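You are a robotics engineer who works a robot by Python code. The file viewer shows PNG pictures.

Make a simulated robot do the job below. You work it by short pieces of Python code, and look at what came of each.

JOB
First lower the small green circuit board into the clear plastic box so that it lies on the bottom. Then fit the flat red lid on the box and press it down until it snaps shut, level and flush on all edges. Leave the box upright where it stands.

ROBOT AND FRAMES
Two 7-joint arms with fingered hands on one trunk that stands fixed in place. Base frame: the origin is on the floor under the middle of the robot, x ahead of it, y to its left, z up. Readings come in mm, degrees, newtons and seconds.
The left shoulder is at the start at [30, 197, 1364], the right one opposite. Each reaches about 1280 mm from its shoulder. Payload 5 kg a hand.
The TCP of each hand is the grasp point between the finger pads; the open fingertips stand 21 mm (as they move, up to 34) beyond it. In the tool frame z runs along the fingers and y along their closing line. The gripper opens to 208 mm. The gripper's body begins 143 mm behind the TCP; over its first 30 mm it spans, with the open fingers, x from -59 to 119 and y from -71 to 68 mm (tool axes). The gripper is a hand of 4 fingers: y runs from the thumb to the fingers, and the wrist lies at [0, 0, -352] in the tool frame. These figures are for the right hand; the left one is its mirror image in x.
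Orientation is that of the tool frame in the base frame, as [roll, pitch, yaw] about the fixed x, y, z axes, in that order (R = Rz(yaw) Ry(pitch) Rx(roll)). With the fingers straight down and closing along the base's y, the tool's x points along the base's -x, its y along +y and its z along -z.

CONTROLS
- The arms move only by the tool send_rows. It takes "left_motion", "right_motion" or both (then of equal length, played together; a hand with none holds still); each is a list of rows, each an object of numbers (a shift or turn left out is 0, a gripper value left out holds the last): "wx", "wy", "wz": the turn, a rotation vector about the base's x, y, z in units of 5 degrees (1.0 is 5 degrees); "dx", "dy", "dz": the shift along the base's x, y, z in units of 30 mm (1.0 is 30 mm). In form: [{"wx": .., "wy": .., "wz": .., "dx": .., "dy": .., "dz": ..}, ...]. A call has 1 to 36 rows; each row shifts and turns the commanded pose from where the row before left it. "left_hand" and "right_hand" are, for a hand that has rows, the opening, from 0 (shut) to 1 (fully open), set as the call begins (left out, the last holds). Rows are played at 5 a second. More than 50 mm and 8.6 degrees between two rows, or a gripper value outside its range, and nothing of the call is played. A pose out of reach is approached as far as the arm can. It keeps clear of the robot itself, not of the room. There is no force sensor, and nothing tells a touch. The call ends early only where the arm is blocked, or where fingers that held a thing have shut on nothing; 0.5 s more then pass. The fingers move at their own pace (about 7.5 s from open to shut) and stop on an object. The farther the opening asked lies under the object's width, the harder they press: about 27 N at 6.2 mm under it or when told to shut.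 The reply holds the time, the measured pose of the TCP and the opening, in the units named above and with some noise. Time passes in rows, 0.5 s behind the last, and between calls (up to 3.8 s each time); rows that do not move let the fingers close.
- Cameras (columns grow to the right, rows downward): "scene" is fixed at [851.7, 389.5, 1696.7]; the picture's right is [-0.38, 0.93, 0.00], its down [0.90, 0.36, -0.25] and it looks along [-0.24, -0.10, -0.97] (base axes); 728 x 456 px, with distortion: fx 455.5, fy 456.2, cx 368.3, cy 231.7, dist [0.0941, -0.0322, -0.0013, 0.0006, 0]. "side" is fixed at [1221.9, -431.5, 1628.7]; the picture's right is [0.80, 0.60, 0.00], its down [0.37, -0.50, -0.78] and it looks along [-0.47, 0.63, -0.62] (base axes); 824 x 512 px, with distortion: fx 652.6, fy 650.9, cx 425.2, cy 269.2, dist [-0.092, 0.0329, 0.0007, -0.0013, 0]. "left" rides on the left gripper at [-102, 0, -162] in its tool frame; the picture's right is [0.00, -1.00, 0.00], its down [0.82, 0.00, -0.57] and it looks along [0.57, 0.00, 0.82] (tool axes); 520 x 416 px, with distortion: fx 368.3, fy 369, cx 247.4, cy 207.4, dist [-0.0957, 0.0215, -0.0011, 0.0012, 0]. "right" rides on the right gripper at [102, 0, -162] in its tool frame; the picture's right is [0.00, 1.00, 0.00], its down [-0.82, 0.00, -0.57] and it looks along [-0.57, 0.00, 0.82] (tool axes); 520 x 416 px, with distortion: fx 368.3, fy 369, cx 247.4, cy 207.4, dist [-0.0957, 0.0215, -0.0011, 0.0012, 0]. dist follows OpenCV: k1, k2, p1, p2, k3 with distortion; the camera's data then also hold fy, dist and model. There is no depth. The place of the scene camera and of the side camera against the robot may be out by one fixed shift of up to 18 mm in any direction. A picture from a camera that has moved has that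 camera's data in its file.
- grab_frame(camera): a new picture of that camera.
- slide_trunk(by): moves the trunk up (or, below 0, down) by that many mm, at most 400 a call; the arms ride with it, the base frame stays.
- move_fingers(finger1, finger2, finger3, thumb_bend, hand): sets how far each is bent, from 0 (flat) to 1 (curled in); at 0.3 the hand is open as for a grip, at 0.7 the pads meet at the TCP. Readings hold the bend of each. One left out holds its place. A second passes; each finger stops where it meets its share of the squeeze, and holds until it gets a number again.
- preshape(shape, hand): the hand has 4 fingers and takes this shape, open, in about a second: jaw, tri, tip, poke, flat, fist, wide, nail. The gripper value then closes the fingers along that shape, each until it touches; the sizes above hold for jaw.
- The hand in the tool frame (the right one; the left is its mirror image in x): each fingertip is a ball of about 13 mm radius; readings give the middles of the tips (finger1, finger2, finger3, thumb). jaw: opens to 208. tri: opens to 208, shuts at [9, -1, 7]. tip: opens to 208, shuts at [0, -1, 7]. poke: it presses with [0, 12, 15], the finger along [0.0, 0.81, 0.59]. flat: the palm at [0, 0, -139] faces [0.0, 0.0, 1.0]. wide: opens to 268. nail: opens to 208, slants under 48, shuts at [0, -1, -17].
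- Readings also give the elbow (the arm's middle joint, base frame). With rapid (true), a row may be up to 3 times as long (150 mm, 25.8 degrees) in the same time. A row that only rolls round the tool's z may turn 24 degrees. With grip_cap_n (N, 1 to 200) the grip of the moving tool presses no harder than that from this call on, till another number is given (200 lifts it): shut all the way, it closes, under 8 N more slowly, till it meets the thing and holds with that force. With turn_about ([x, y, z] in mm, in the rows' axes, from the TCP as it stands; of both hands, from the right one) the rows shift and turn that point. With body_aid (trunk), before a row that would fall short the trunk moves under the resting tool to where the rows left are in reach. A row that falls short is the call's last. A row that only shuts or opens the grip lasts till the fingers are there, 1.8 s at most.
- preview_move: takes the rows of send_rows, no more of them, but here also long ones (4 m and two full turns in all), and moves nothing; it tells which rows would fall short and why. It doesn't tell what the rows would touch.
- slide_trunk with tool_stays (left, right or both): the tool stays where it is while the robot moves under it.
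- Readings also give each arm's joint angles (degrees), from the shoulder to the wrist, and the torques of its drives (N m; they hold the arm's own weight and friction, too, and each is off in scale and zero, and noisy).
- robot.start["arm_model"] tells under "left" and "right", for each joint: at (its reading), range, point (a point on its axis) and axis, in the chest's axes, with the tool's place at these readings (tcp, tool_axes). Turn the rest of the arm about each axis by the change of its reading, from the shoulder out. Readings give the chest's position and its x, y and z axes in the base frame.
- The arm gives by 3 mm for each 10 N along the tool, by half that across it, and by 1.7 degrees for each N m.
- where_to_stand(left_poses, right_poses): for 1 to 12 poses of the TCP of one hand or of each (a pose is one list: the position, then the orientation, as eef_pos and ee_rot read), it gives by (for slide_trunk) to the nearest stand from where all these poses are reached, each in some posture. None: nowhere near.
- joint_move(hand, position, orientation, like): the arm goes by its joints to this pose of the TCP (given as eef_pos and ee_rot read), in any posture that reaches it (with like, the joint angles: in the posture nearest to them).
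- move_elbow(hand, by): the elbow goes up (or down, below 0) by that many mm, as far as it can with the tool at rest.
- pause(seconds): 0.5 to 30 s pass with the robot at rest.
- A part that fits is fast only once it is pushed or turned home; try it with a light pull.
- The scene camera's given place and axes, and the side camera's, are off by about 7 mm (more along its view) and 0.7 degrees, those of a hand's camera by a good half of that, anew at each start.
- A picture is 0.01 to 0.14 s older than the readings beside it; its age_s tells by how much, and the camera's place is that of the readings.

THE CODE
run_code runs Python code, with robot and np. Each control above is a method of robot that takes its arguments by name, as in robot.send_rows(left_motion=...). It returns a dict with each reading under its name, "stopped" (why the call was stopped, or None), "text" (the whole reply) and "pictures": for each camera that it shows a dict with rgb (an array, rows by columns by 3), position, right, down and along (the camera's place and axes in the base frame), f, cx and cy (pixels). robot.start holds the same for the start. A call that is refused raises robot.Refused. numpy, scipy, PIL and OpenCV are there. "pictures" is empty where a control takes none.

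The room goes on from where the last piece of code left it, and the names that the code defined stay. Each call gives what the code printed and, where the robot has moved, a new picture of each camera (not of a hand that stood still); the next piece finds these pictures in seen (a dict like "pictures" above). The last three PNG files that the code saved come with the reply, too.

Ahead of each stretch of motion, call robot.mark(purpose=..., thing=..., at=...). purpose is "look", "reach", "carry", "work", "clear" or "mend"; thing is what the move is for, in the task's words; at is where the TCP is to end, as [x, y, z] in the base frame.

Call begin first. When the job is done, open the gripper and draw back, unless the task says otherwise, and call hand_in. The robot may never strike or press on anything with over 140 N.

Request:
begin()

```text
The code runs in /workdir/runs/start0.
time_s: 0.0
left_eef_pos: [646.5, 587.0, 1087.1]
left_ee_rot: [-179.9, 0.1, 180.0]
left_width: 207.7
left_shape: jaw
left_bend: [0.3, 0.3, 0.3, 0.3]
left_fingertips: [[-36.5, 116.4, 7.8], [-0.1, 117.1, 7.6], [36.5, 117.0, 8.5], [-0.2, -120.0, 5.4]]
left_joint angles: [11.9, 33.9, -24.9, 86.8, -4.3, 51.0, 60.7]
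left_joint torques: [-12.98, -50.54, 2.86, -15.44, -0.18, -0.42, 0.43]
left_elbow: [318.1, 397.1, 1690.5]
right_eef_pos: [750.6, 26.8, 1017.7]
right_ee_rot: [-179.9, -0.1, -180.0]
right_width: 208.1
right_shape: jaw
right_bend: [0.3, 0.3, 0.3, 0.3]
right_fingertips: [[37.2, 116.4, 8.3], [0.2, 116.4, 9.0], [-37.3, 116.0, 8.8], [0.2, -118.7, 5.9]]
right_joint angles: [-16.7, 55.7, -0.3, 82.3, -24.9, 50.5, -56.2]
right_joint torques: [-26.24, -46.81, 7.96, -16.34, -0.01, -0.19, 0.0]
right_elbow: [431.2, -164.2, 1626.2]
trunk travel left (down, up): [-216.0, 274.0]
chest position: [6.0, 2.4, 1362.3]
chest axes: [[1.0, 0.0, -0.0044], [0.0, 1.0, -0.002], [0.0044, 0.002, 1.0]]
at 0 s; pictures: scene, right, left, side
```

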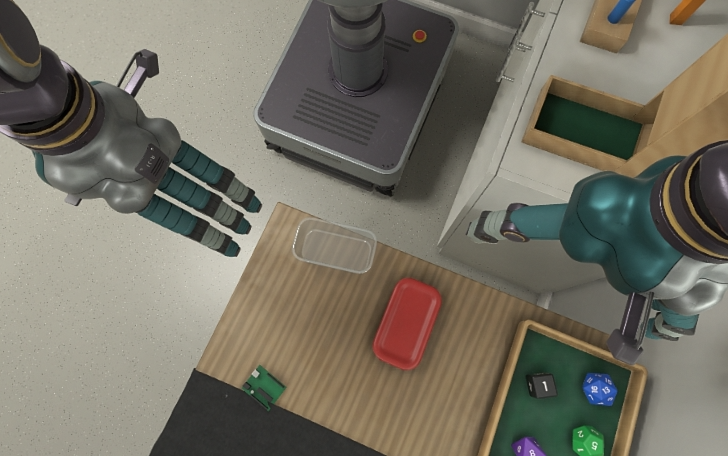

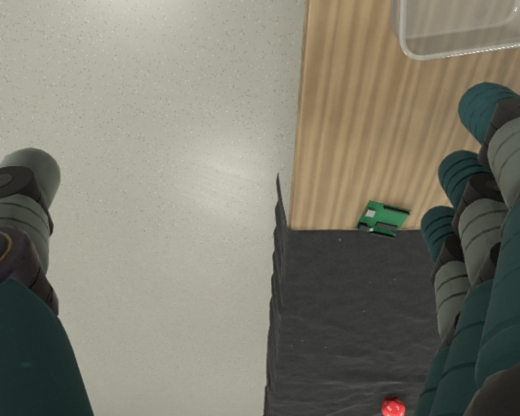

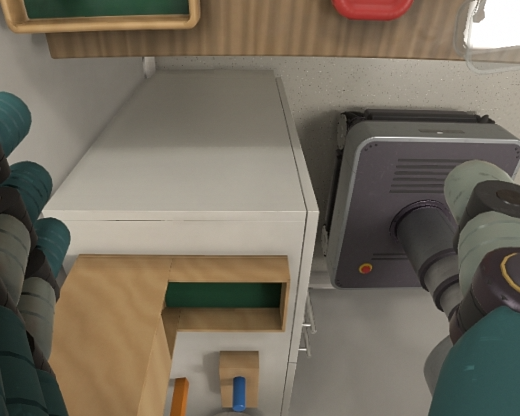

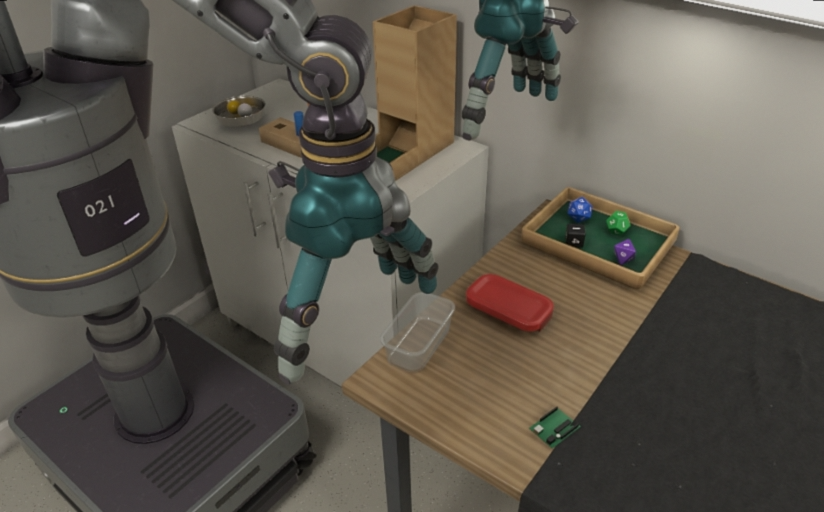

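```python
import numpy as np, cv2, json
from PIL import Image
S=robot.start
print(S.keys())
for k,v in S['pictures'].items():
    print(k,{a:(b if a!='rgb' else b.shape) for a,b in v.items()})
print(S['arm_model'])
def crop(pic,x0,y0,x1,y1,s,name):
    im=pic['rgb'][y0:y1,x0:x1]
    im=cv2.resize(im,None,fx=s,fy=s,interpolation=cv2.INTER_CUBIC)
    Image.fromarray(im).save(name)
P=S['pictures']
crop(P['scene'],220,190,460,430,4,'a.png')
crop(P['side'],360,255,600,465,4,'b.png')
crop(P['right'],330,0,520,260,4,'c.png')
```

```text
dict_keys(['stopped', 'text', 'time_s', 'left_eef_pos', 'left_ee_rot', 'left_width', 'left_shape', 'left_bend', 'left_fingertips', 'left_joint angles', 'left_joint torques', 'left_elbow', 'right_eef_pos', 'right_ee_rot', 'right_width', 'right_shape', 'right_bend', 'right_fingertips', 'right_joint angles', 'right_joint torques', 'right_elbow', 'trunk travel left (down, up)', 'chest position', 'chest axes', 'pictures', 'arm_model'])
scene {'position': array([ 851.7,  389.5, 1696.7]), 'right': array([-0.3752,  0.9269,  0.    ]), 'down': array([ 0.8965,  0.3629, -0.2542]), 'along': array([-0.2357, -0.0954, -0.9671]), 'f': 455.5, 'cx': 368.3, 'cy': 231.7, 'fy': 456.2, 'dist': array([ 0.0941, -0.0322, -0.0013,  0.0006,  0.    ]), 'model': 'radial', 'age_s': 0.098, 'rgb': (456, 728, 3)}
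right {'position': array([ 650.5,   29.1, 1181.4]), 'right': array([ 0.0049,  1.    , -0.    ]), 'down': array([ 0.8211, -0.0041,  0.5708]), 'along': array([ 0.5708, -0.0029, -0.8211]), 'f': 368.3, 'cx': 247.4, 'cy': 207.4, 'fy': 369.0, 'dist': array([-0.0957,  0.0215, -0.0011,  0.0012,  0.    ]), 'model': 'radial', 'age_s': 0.024, 'rgb': (416, 520, 3)}
left {'position': array([ 750. ,  587. , 1251.2]), 'right': array([ 0.0032, -1.    ,  0.0013]), 'down': array([-0.8199, -0.0019,  0.5725]), 'along': array([-0.5725, -0.0029, -0.8199]), 'f': 368.3, 'cx': 247.4, 'cy': 207.4, 'fy': 369.0, 'dist': array([-0.0957,  0.0215, -0.0011,  0.0012,  0.    ]), 'model': 'radial', 'age_s': 0.028, 'rgb': (416, 520, 3)}
side {'position': array([1221.9, -431.5, 1628.7]), 'right': array([0.8013, 0.5983, 0.    ]), 'down': array([ 0.3733, -0.4998, -0.7816]), 'along': array([-0.4676,  0.6262, -0.6238]), 'f': 652.6, 'cx': 425.2, 'cy': 269.2, 'fy': 650.9, 'dist': array([-0.092 ,  0.0329,  0.0007, -0.0013,  0.    ]), 'model': 'radial', 'age_s': 0.081, 'rgb': (512, 824, 3)}
{'left': {'at': [11.93, 33.88, -24.85, 86.78, -4.31, 50.97, 60.71], 'range': [[-129.0, 129.0], [-84.0, 118.0], [-147.0, 147.0], [2.0, 147.0], [-164.0, 164.0], [-115.0, 115.0], [-172.0, 172.0]], 'point': [[24.7, 133.4, -165.1], [23.9, 194.1, 2.2], [101.8, 250.3, 108.9], [311.5, 396.9, 329.2], [429.7, 466.8, 274.8], [634.6, 581.5, 87.6], [635.2, 581.7, 17.6]], 'axis': [[-0.0042, 0.341, 0.9401], [-0.2052, 0.9198, -0.3346], [-0.5422, -0.3914, -0.7436], [-0.5287, 0.8467, -0.0602], [-0.6825, -0.3818, 0.6232], [-0.4892, 0.8722, -0.0014], [-0.008, -0.0028, 1.0]], 'slides': [False, False, False, False, False, False, False], 'tcp': [637.4, 582.5, -264.5], 'tool_axes': [[-1.0, 0.0001, -0.008], [0.0, 1.0, 0.0028], [0.008, 0.0028, -1.0]]}, 'right':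 {'at': [-16.69, 55.68, -0.34, 82.26, -24.85, 50.51, -56.2], 'range': [[-129.0, 129.0], [-84.0, 118.0], [-147.0, 147.0], [2.0, 147.0], [-164.0, 164.0], [-115.0, 115.0], [-172.0, 172.0]], 'point': [[24.7, -138.3, -165.7], [23.9, -199.6, 1.4], [137.1, -195.6, 89.6], [424.6, -167.5, 264.4], [546.4, -107.9, 205.9], [740.5, 21.6, 16.8], [741.0, 21.8, -53.2]], 'axis': [[0.0042, 0.3448, -0.9387], [-0.2886, 0.8991, 0.329], [0.7884, 0.0282, 0.6145], [-0.2854, 0.9017, 0.3247], [0.6462, 0.4312, -0.6296], [-0.5564, 0.8309, -0.002], [0.0079, 0.0029, -1.0]], 'slides': [False, False, False, False, False, False, False], 'tcp': [743.3, 22.6, -335.4], 'tool_axes': [[-1.0, -0.0001, -0.0079], [-0.0001, 1.0, 0.0029], [0.0079, 0.0029, -1.0]]}}
at 0 s; pictures: a.png, b.png, c.png
```

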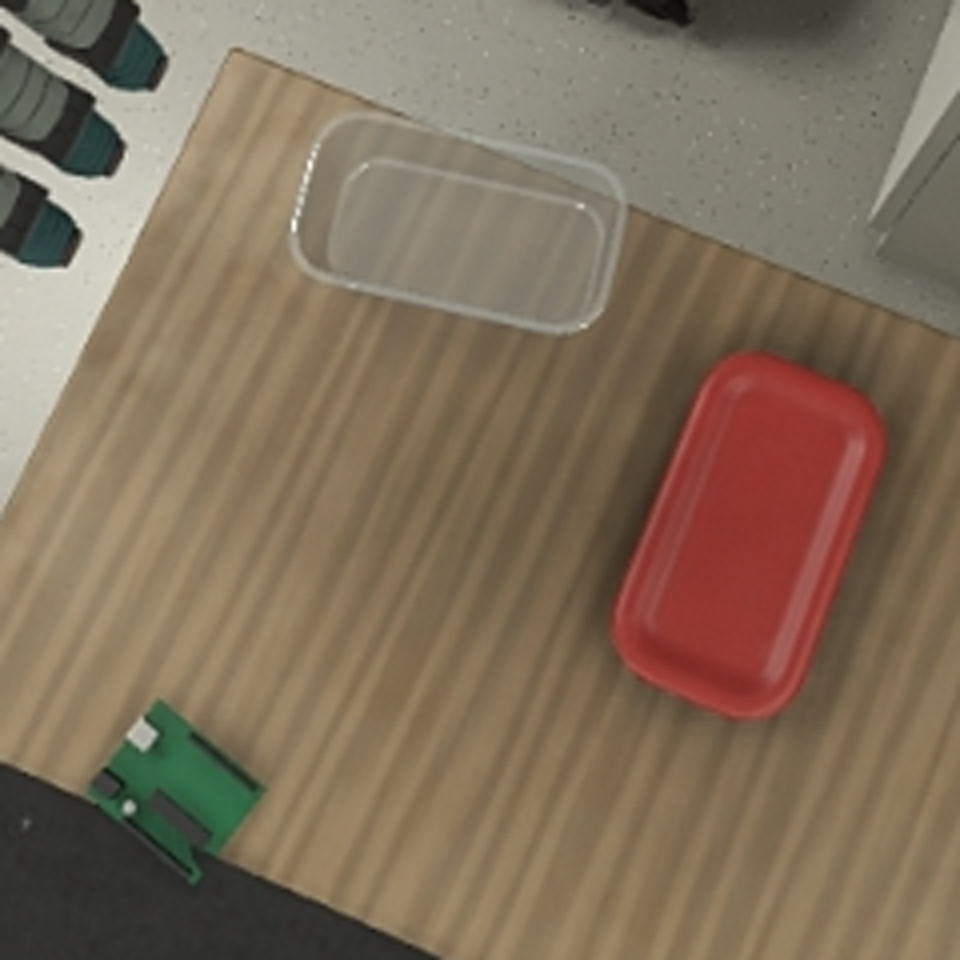

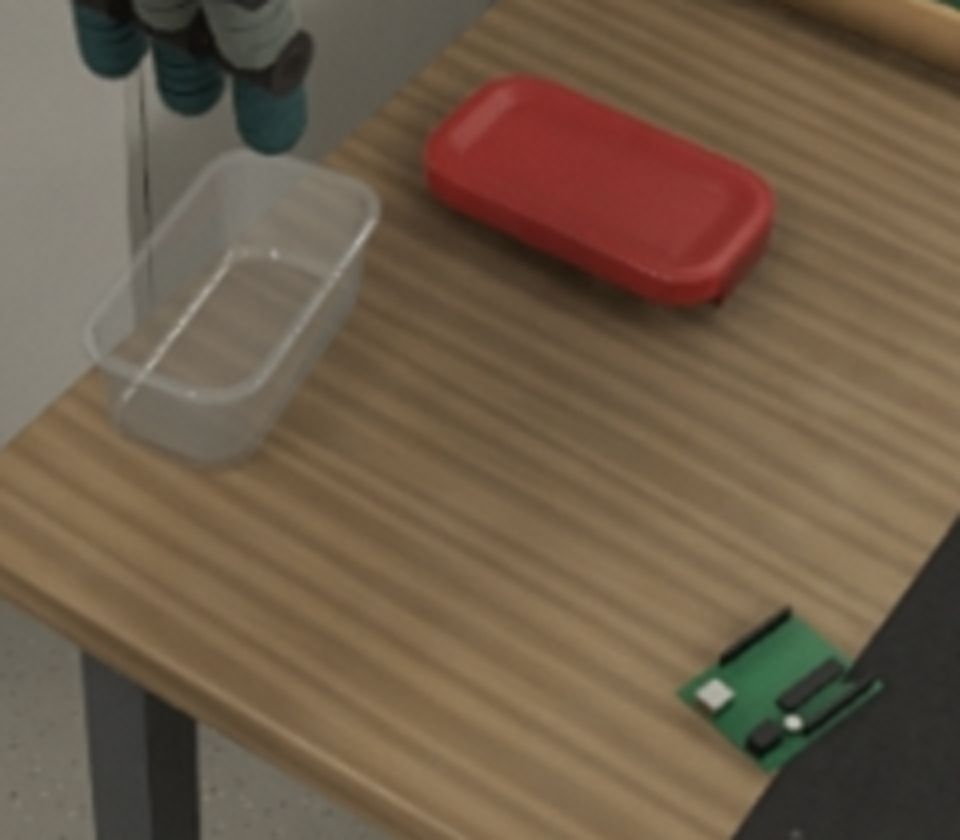

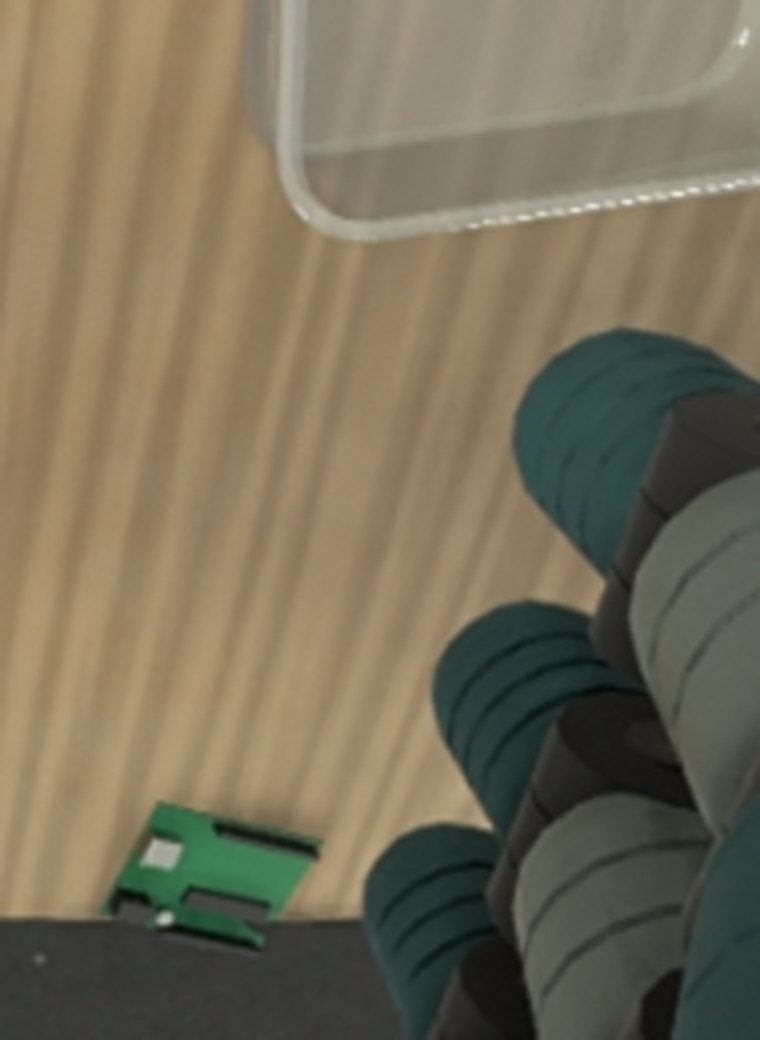

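```python
from scipy.spatial.transform import Rotation as Rot
from scipy.optimize import least_squares
def K(p): return np.array([[p['f'],0,p['cx']],[0,p['fy'],p['cy']],[0,0,1.]])
def Rc(p):
    R=np.array([p['right'],p['down'],p['along']],float)
    u,s,vt=np.linalg.svd(R); return u@vt
def ray(p,uv):
    n=cv2.undistortPointsIter(np.array([[uv]],float),K(p),np.array(p['dist'],float),None,None,(3,50,1e-9))[0,0]
    d=Rc(p).T@np.array([n[0],n[1],1]); return np.array(p['position'],float),d/np.linalg.norm(d)
def proj(p,X):
    X=np.atleast_2d(np.array(X,float))
    c=(X-p['position'])@Rc(p).T
    x=c[:,0]/c[:,2];y=c[:,1]/c[:,2];r2=x*x+y*y
    k1,k2,p1,p2,k3=p['dist']
    f=1+k1*r2+k2*r2**2+k3*r2**3
    xd=x*f+2*p1*x*y+p2*(r2+2*x*x); yd=y*f+p1*(r2+2*y*y)+2*p2*x*y
    return np.c_[p['f']*xd+p['cx'],p['fy']*yd+p['cy']]
def onz(p,uv,z):
    o,d=ray(p,uv); return o+d*(z-o[2])/d[2]
def tri(obs):
    A=np.zeros((3,3));b=np.zeros(3);rs=[]
    for p,uv in obs:
        o,d=ray(p,uv);M=np.eye(3)-np.outer(d,d);A+=M;b+=M@o;rs.append((o,M))
    X=np.linalg.solve(A,b)
    return X,[round(float(np.linalg.norm(M@(X-o))),1) for o,M in rs]
def avg(cam,n=8):
    fs=[robot.grab_frame(camera=cam)['pictures'][cam] for i in range(n)]
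    p=dict(fs[-1]); p['rgb']=np.clip(np.mean([f['rgb'] for f in fs],0)+.5,0,255).astype(np.uint8)
    for k in ['position','right','down','along']: p[k]=np.mean([f[k] for f in fs],0)
    return p
np.set_printoptions(precision=1,suppress=True)
r=robot.grab_frame(camera='scene'); print(r.keys(), r['text'])
A0={c:avg(c,6) for c in ['scene','side','right','left']}
print(robot.grab_frame(camera='scene')['text'])
crop(A0['side'],455,265,565,345,9,'a.png')
crop(A0['side'],520,395,595,455,12,'b.png')
crop(A0['scene'],232,355,297,420,14,'c.png')
```

```text
dict_keys(['stopped', 'text', 'taken', 'pictures']) taken
taken
at 0 s; pictures: a.png, b.png, c.png
```

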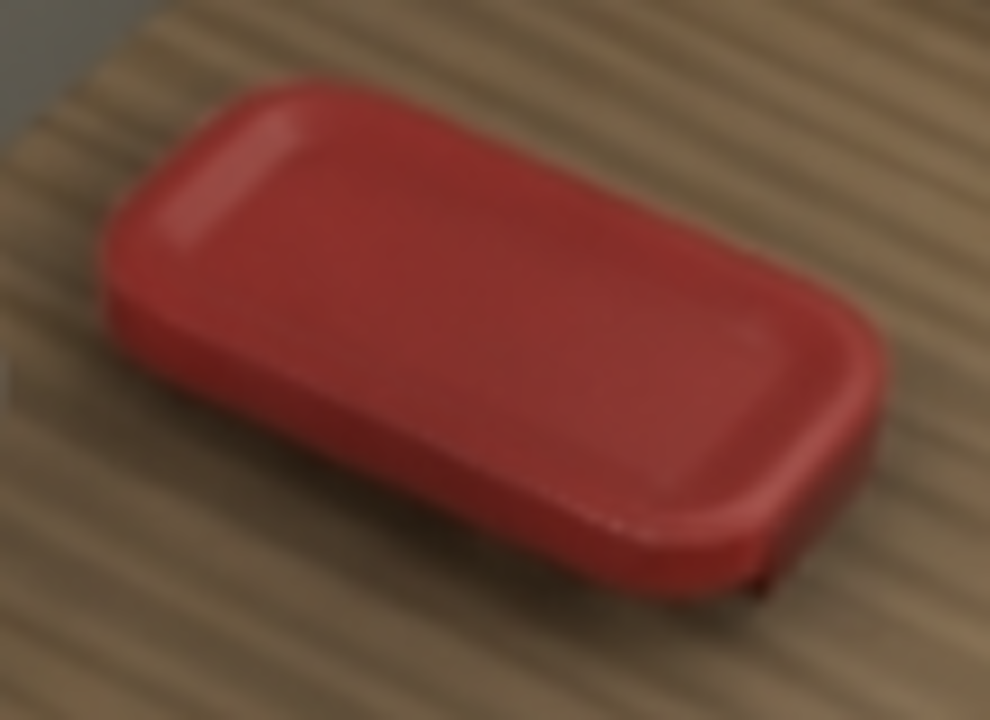

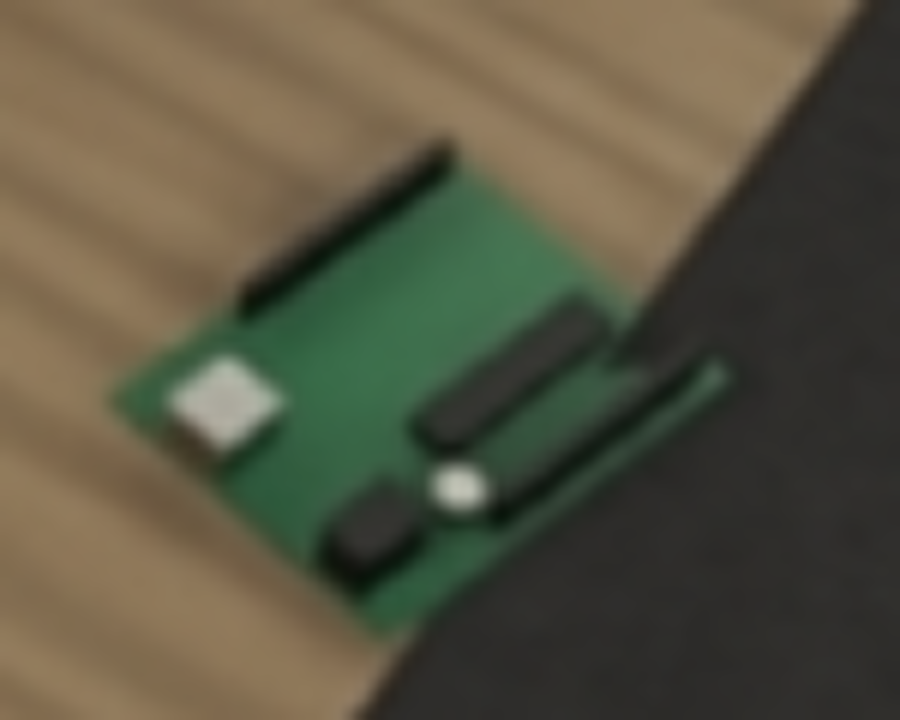

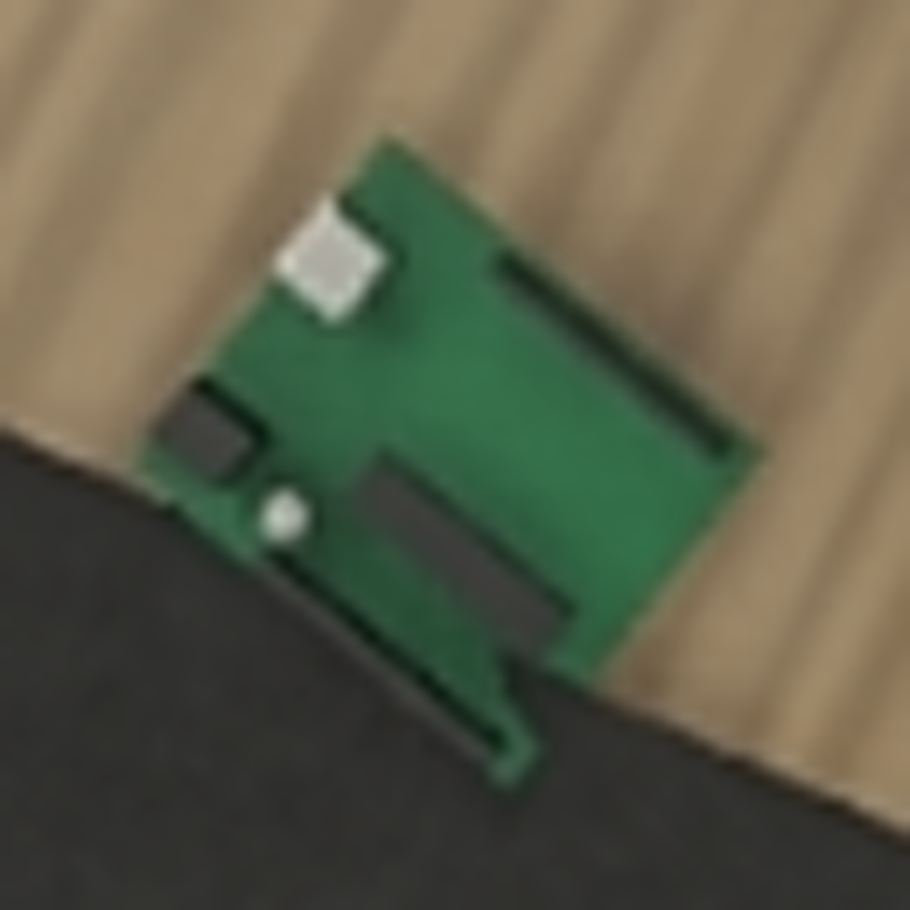

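```python
def cu(x0,y0,s): return lambda X,Y:(x0+(X+.5)/s-.5,y0+(Y+.5)/s-.5)
sc=cu(232,355,14); sd=cu(520,395,12)
for n,a,b in [('A',(387,130),(105,400)),('C',(512,792),(733,380)),('D',(135,465),(380,645)),('usb',(331,260),(226,402)),('cap',(284,517),(458,487))]:
    print(n,tri([(A0['scene'],sc(*a)),(A0['side'],sd(*b))]))
crop(A0['right'],350,190,420,245,13,'a.png')
crop(A0['side'],335,285,465,405,8,'b.png')
crop(A0['scene'],270,195,390,285,8,'c.png')
```

```text
A (array([954.5, 201.8, 763.4]), [4.4, 4.4])
C (array([1023.8,  254.8,  764.8]), [3.7, 3.7])
D (array([1005.3,  188.7,  763.2]), [3.4, 3.4])
usb (array([971.2, 204.1, 773.2]), [4.1, 4.1])
cap (array([1003.1,  212.1,  770.6]), [3.8, 3.8])
at 0 s; pictures: a.png, b.png, c.png
```

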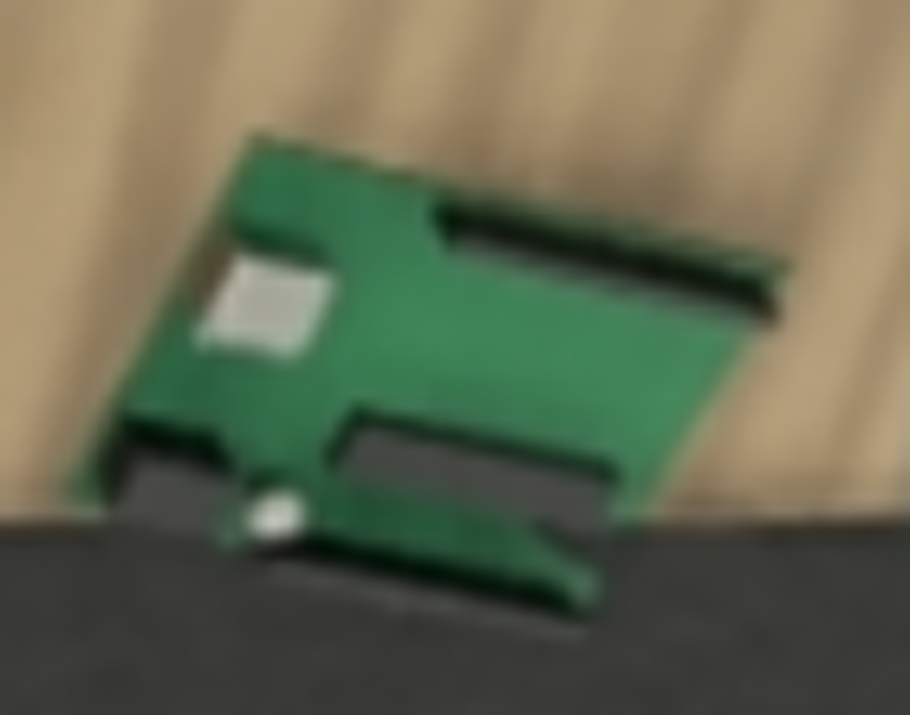

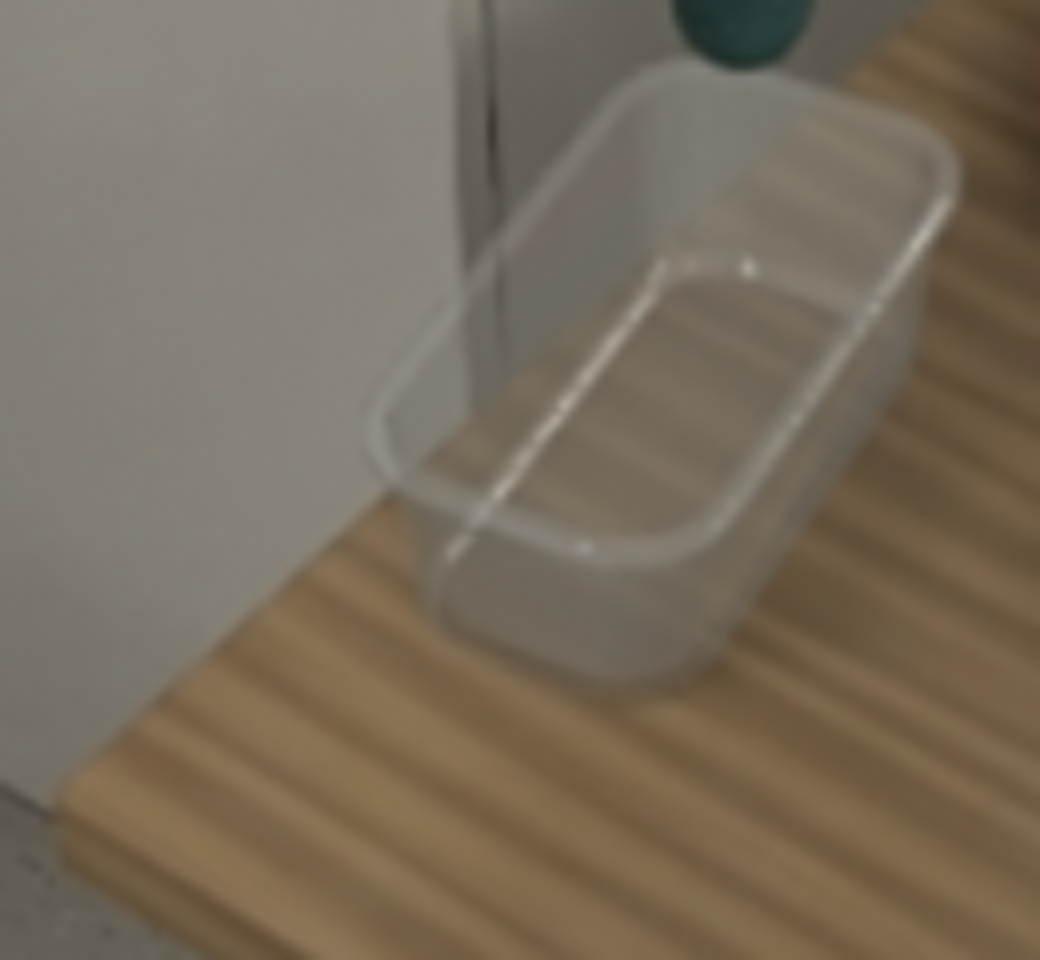

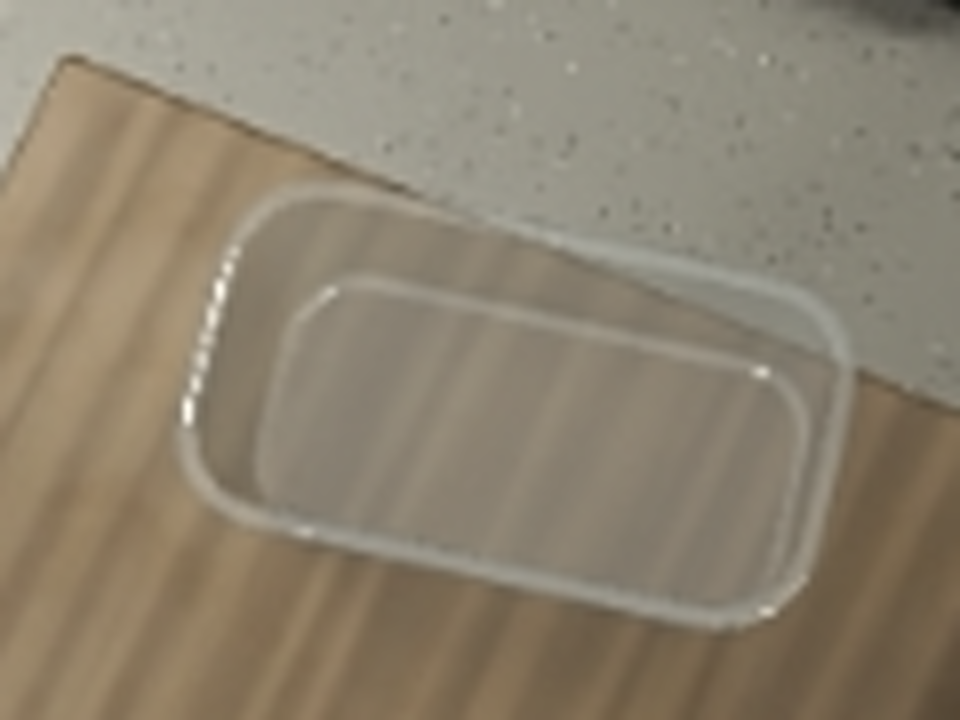

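```python
def Rtool(r,h): return Rot.from_euler('xyz',r[h+'_ee_rot'],degrees=True).as_matrix()
def tips(r,h): return np.array(r[h+'_eef_pos'])+np.array(r[h+'_fingertips'])@Rtool(r,h).T
def view(p,box,s,name,pts=None,balls=None,lines=None,gamma=1.0,ret=False):
    x0,y0,x1,y1=box
    im=cv2.resize(np.ascontiguousarray(p['rgb'][y0:y1,x0:x1]),None,fx=s,fy=s,interpolation=cv2.INTER_CUBIC)
    if gamma!=1: im=(255*(im/255.)**gamma).astype(np.uint8)
    T=lambda uv:((np.array(uv)-[x0,y0]+.5)*s-.5)
    if balls is not None:
        for X in balls:
            d=X-p['position'];D=np.linalg.norm(d);d/=D
            if d@p['along']<0.4: continue
            a=np.cross(d,[0.3,0.5,0.8]);a/=np.linalg.norm(a);b=np.cross(d,a)
            t=np.linspace(0,2*np.pi,40)
            c=X+13*(np.outer(np.cos(t),a)+np.outer(np.sin(t),b))
            cv2.polylines(im,[np.round(T(proj(p,c))*16).astype(np.int32)],True,(255,255,0),1,cv2.LINE_AA,4)
    if pts is not None:
        for uv in proj(p,pts): cv2.circle(im,tuple(int(v) for v in np.round(T(uv))),3,(255,0,255),-1)
    if lines is not None:
        cols=[(255,255,0),(0,255,255),(255,0,255),(0,255,0),(255,128,0)]
        for i,L in enumerate(lines):
            cv2.polylines(im,[np.round(T(proj(p,L))*16).astype(np.int32)],False,cols[i%5],1,cv2.LINE_AA,4)
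    if ret: return im
    Image.fromarray(im).save(name)
tp=np.vstack([tips(S,'right'),tips(S,'left')]);print(tp)
view(A0['side'],(260,230,460,400),5,'a.png',balls=tp)
view(A0['side'],(440,30,590,160),6,'b.png',balls=tp)
view(A0['scene'],(180,170,540,280),4,'c.png',balls=tp)
```

```text
[[ 713.4  143.2 1009.3]
 [ 750.4  143.2 1008.5]
 [ 787.9  142.8 1008.6]
 [ 750.4  -91.9 1012. ]
 [ 683.   703.4 1079.2]
 [ 646.6  704.1 1079.3]
 [ 610.   704.  1078.3]
 [ 646.7  467.  1081.9]]
at 0 s; pictures: a.png, b.png, c.png
```

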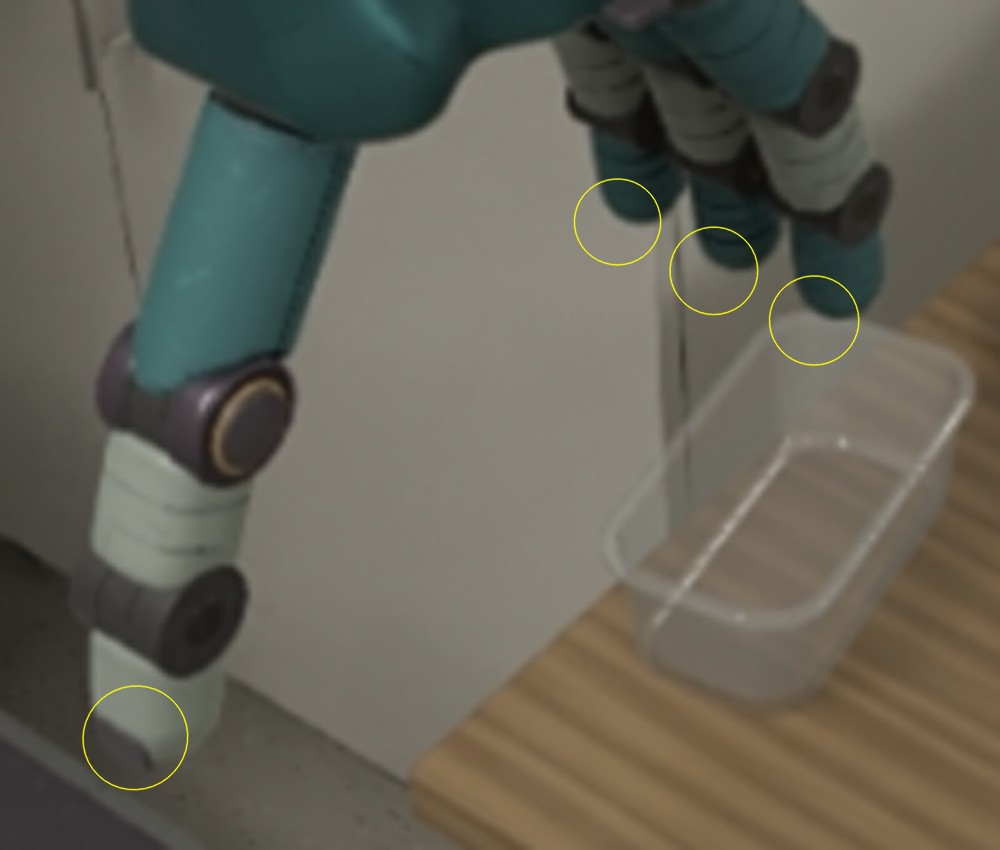

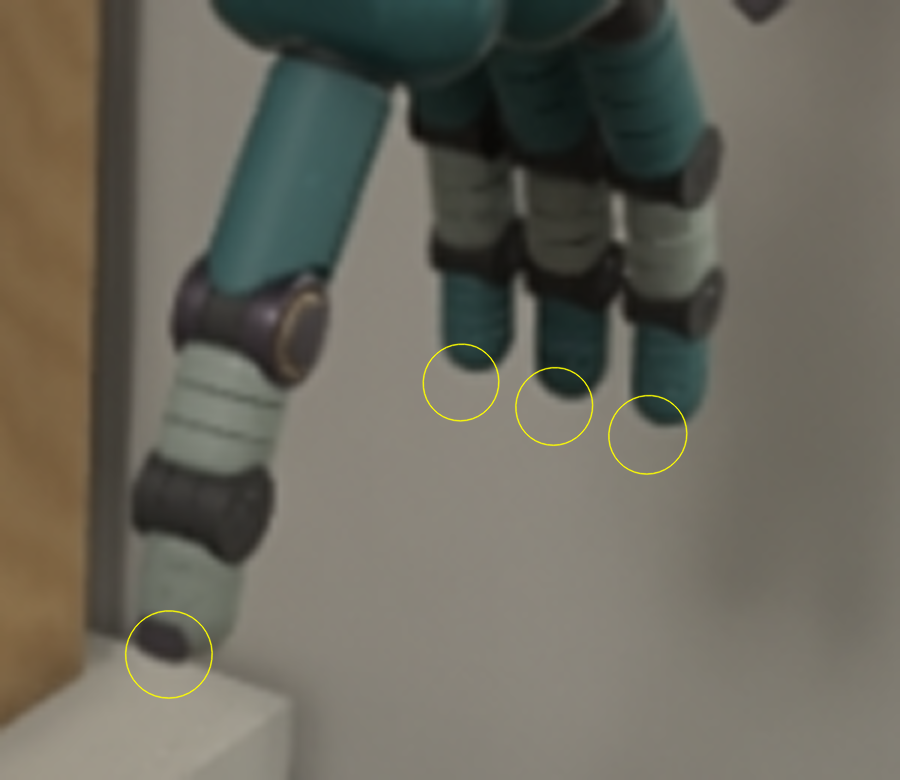

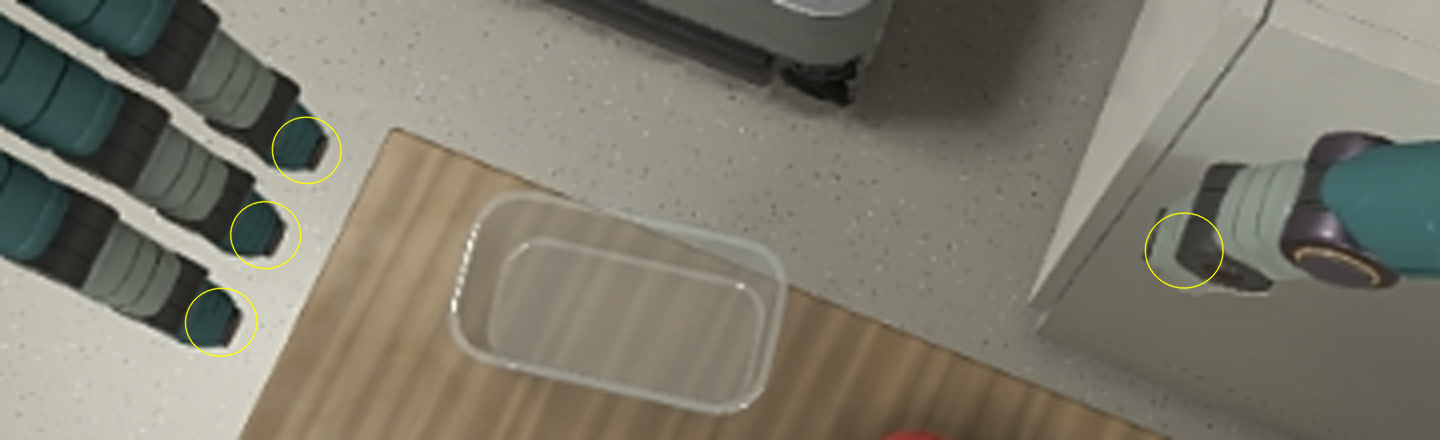

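```python
view(A0['right'],(0,0,520,416),2,'a.png',balls=tp[:4])
view(A0['left'],(0,0,520,416),2,'b.png',balls=tp[4:])
view(A0['left'],(310,0,520,100),5,'c.png')
```

```text
at 0 s; pictures: a.png, b.png, c.png
```

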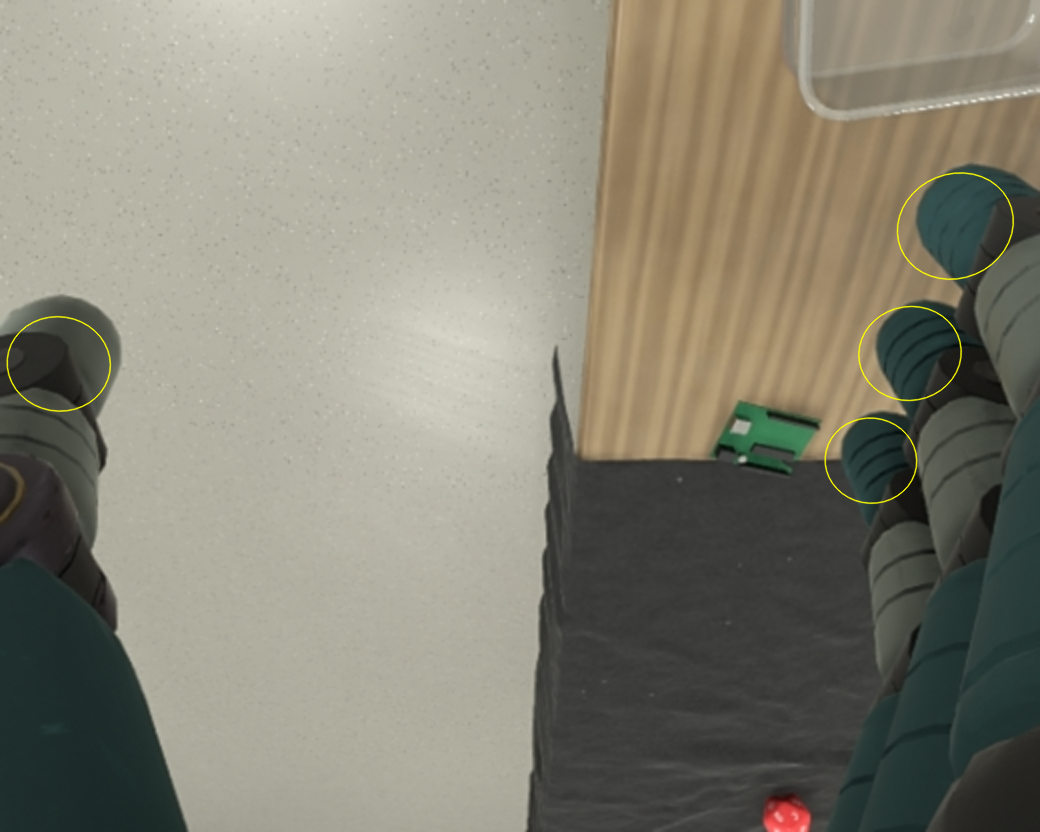

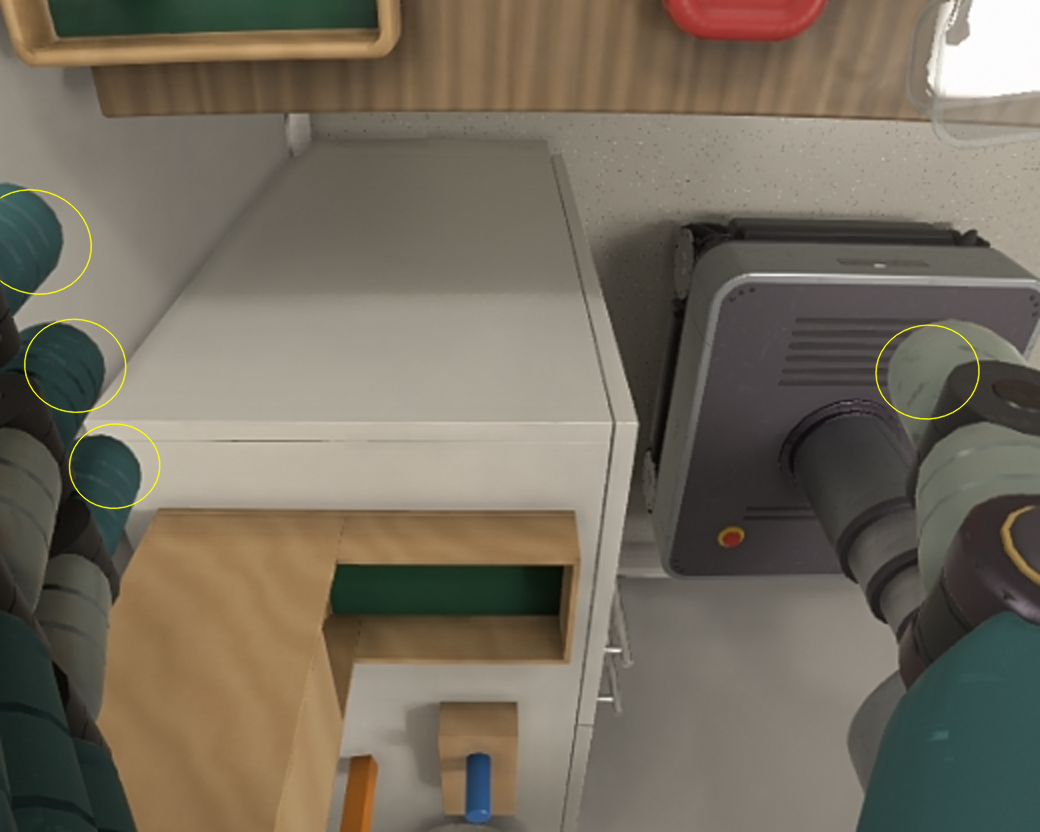

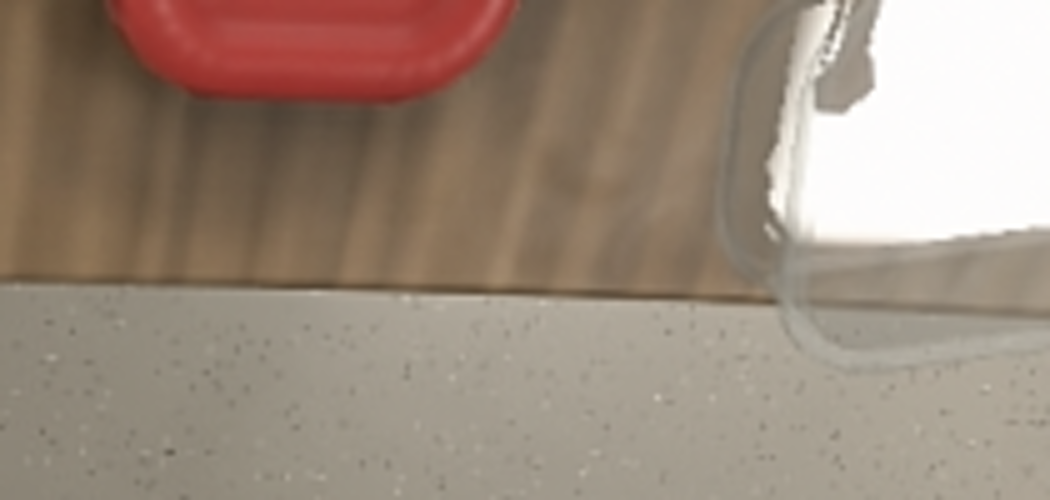

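```python
view(A0['scene'],(360,268,455,380),9,'a.png',gamma=0.8)
view(A0['scene'],(470,305,660,456),5,'b.png')
view(A0['side'],(510,175,700,300),5,'c.png')
```

```text
at 0 s; pictures: a.png, b.png, c.png
```

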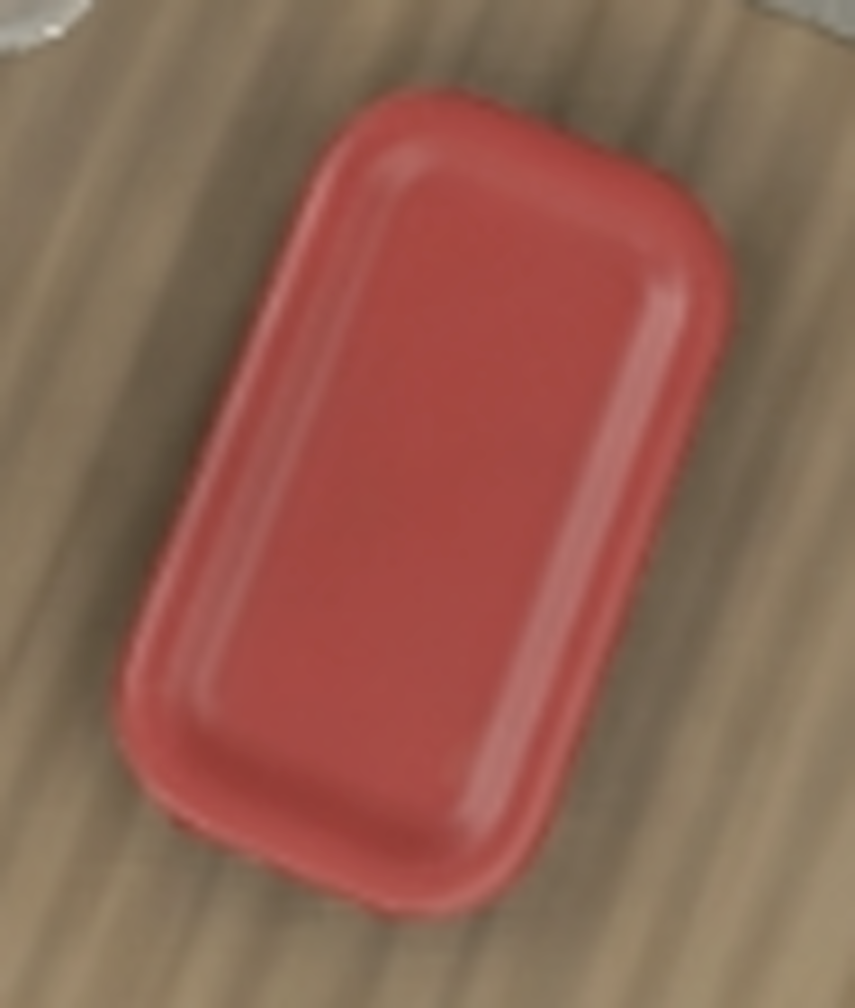

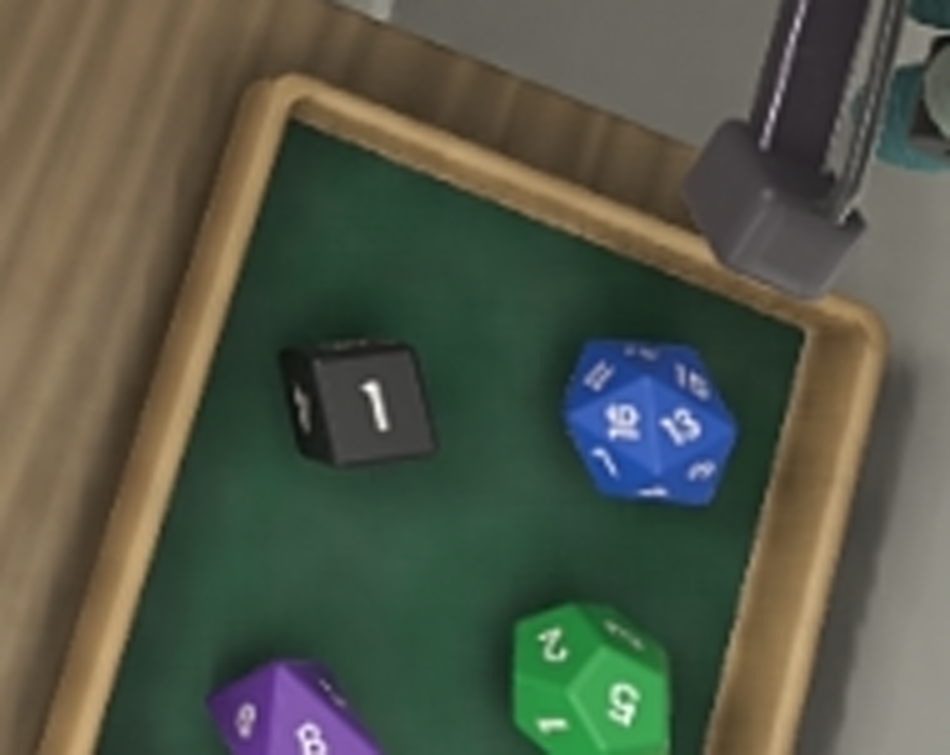

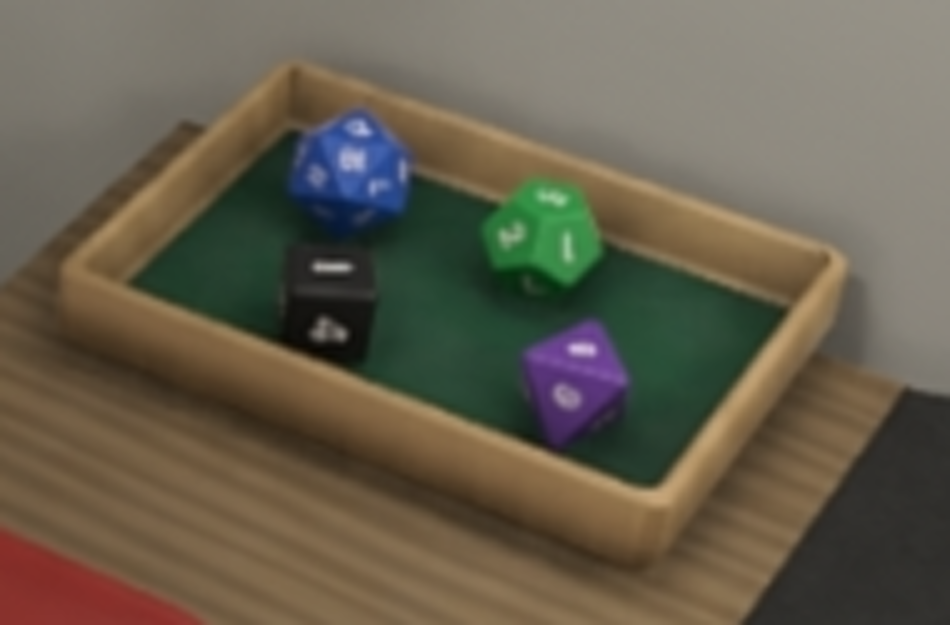

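```python
def patches(lst,name,h=12,s=12,cols=4,gamma=0.8):
    ims=[]
    for p,(u,v) in lst:
        u=int(round(u));v=int(round(v))
        pad=np.pad(p['rgb'],((h,h),(h,h),(0,0)))
        im=pad[v:v+2*h+1,u:u+2*h+1]
        im=cv2.resize(im,None,fx=s,fy=s,interpolation=cv2.INTER_CUBIC)
        im=(255*(im/255.)**gamma).astype(np.uint8)
        c=im.shape[0]//2
        for k in range(-h,h+1):
            L=10 if k==0 else (6 if k%5==0 else 3)
            cv2.line(im,(c+k*s,0),(c+k*s,L),(255,255,0),1);cv2.line(im,(0,c+k*s),(L,c+k*s),(255,255,0),1)
        cv2.circle(im,(c,c),2,(255,0,255),-1)
        cv2.putText(im,f'{u},{v}',(12,28),0,0.55,(0,255,255),1)
        ims.append(im)
    while len(ims)%cols: ims.append(np.zeros_like(ims[0]))
    Image.fromarray(np.vstack([np.hstack(ims[i:i+cols]) for i in range(0,len(ims),cols)])).save(name)
a=A0
patches([(a['scene'],(226,395)),(a['side'],(558,463)),(a['right'],(340,240)),(a['scene'],(419,36)),
(a['left'],(365,268)),(a['scene'],(497,174)),(a['left'],(318,211)),(a['left'],(51,58)),
(a['scene'],(195,369)),(a['side'],(521,495)),(a['right'],(290,229)),(a['side'],(547,199))],'a.png')
```

```text
at 0 s; pictures: a.png
```

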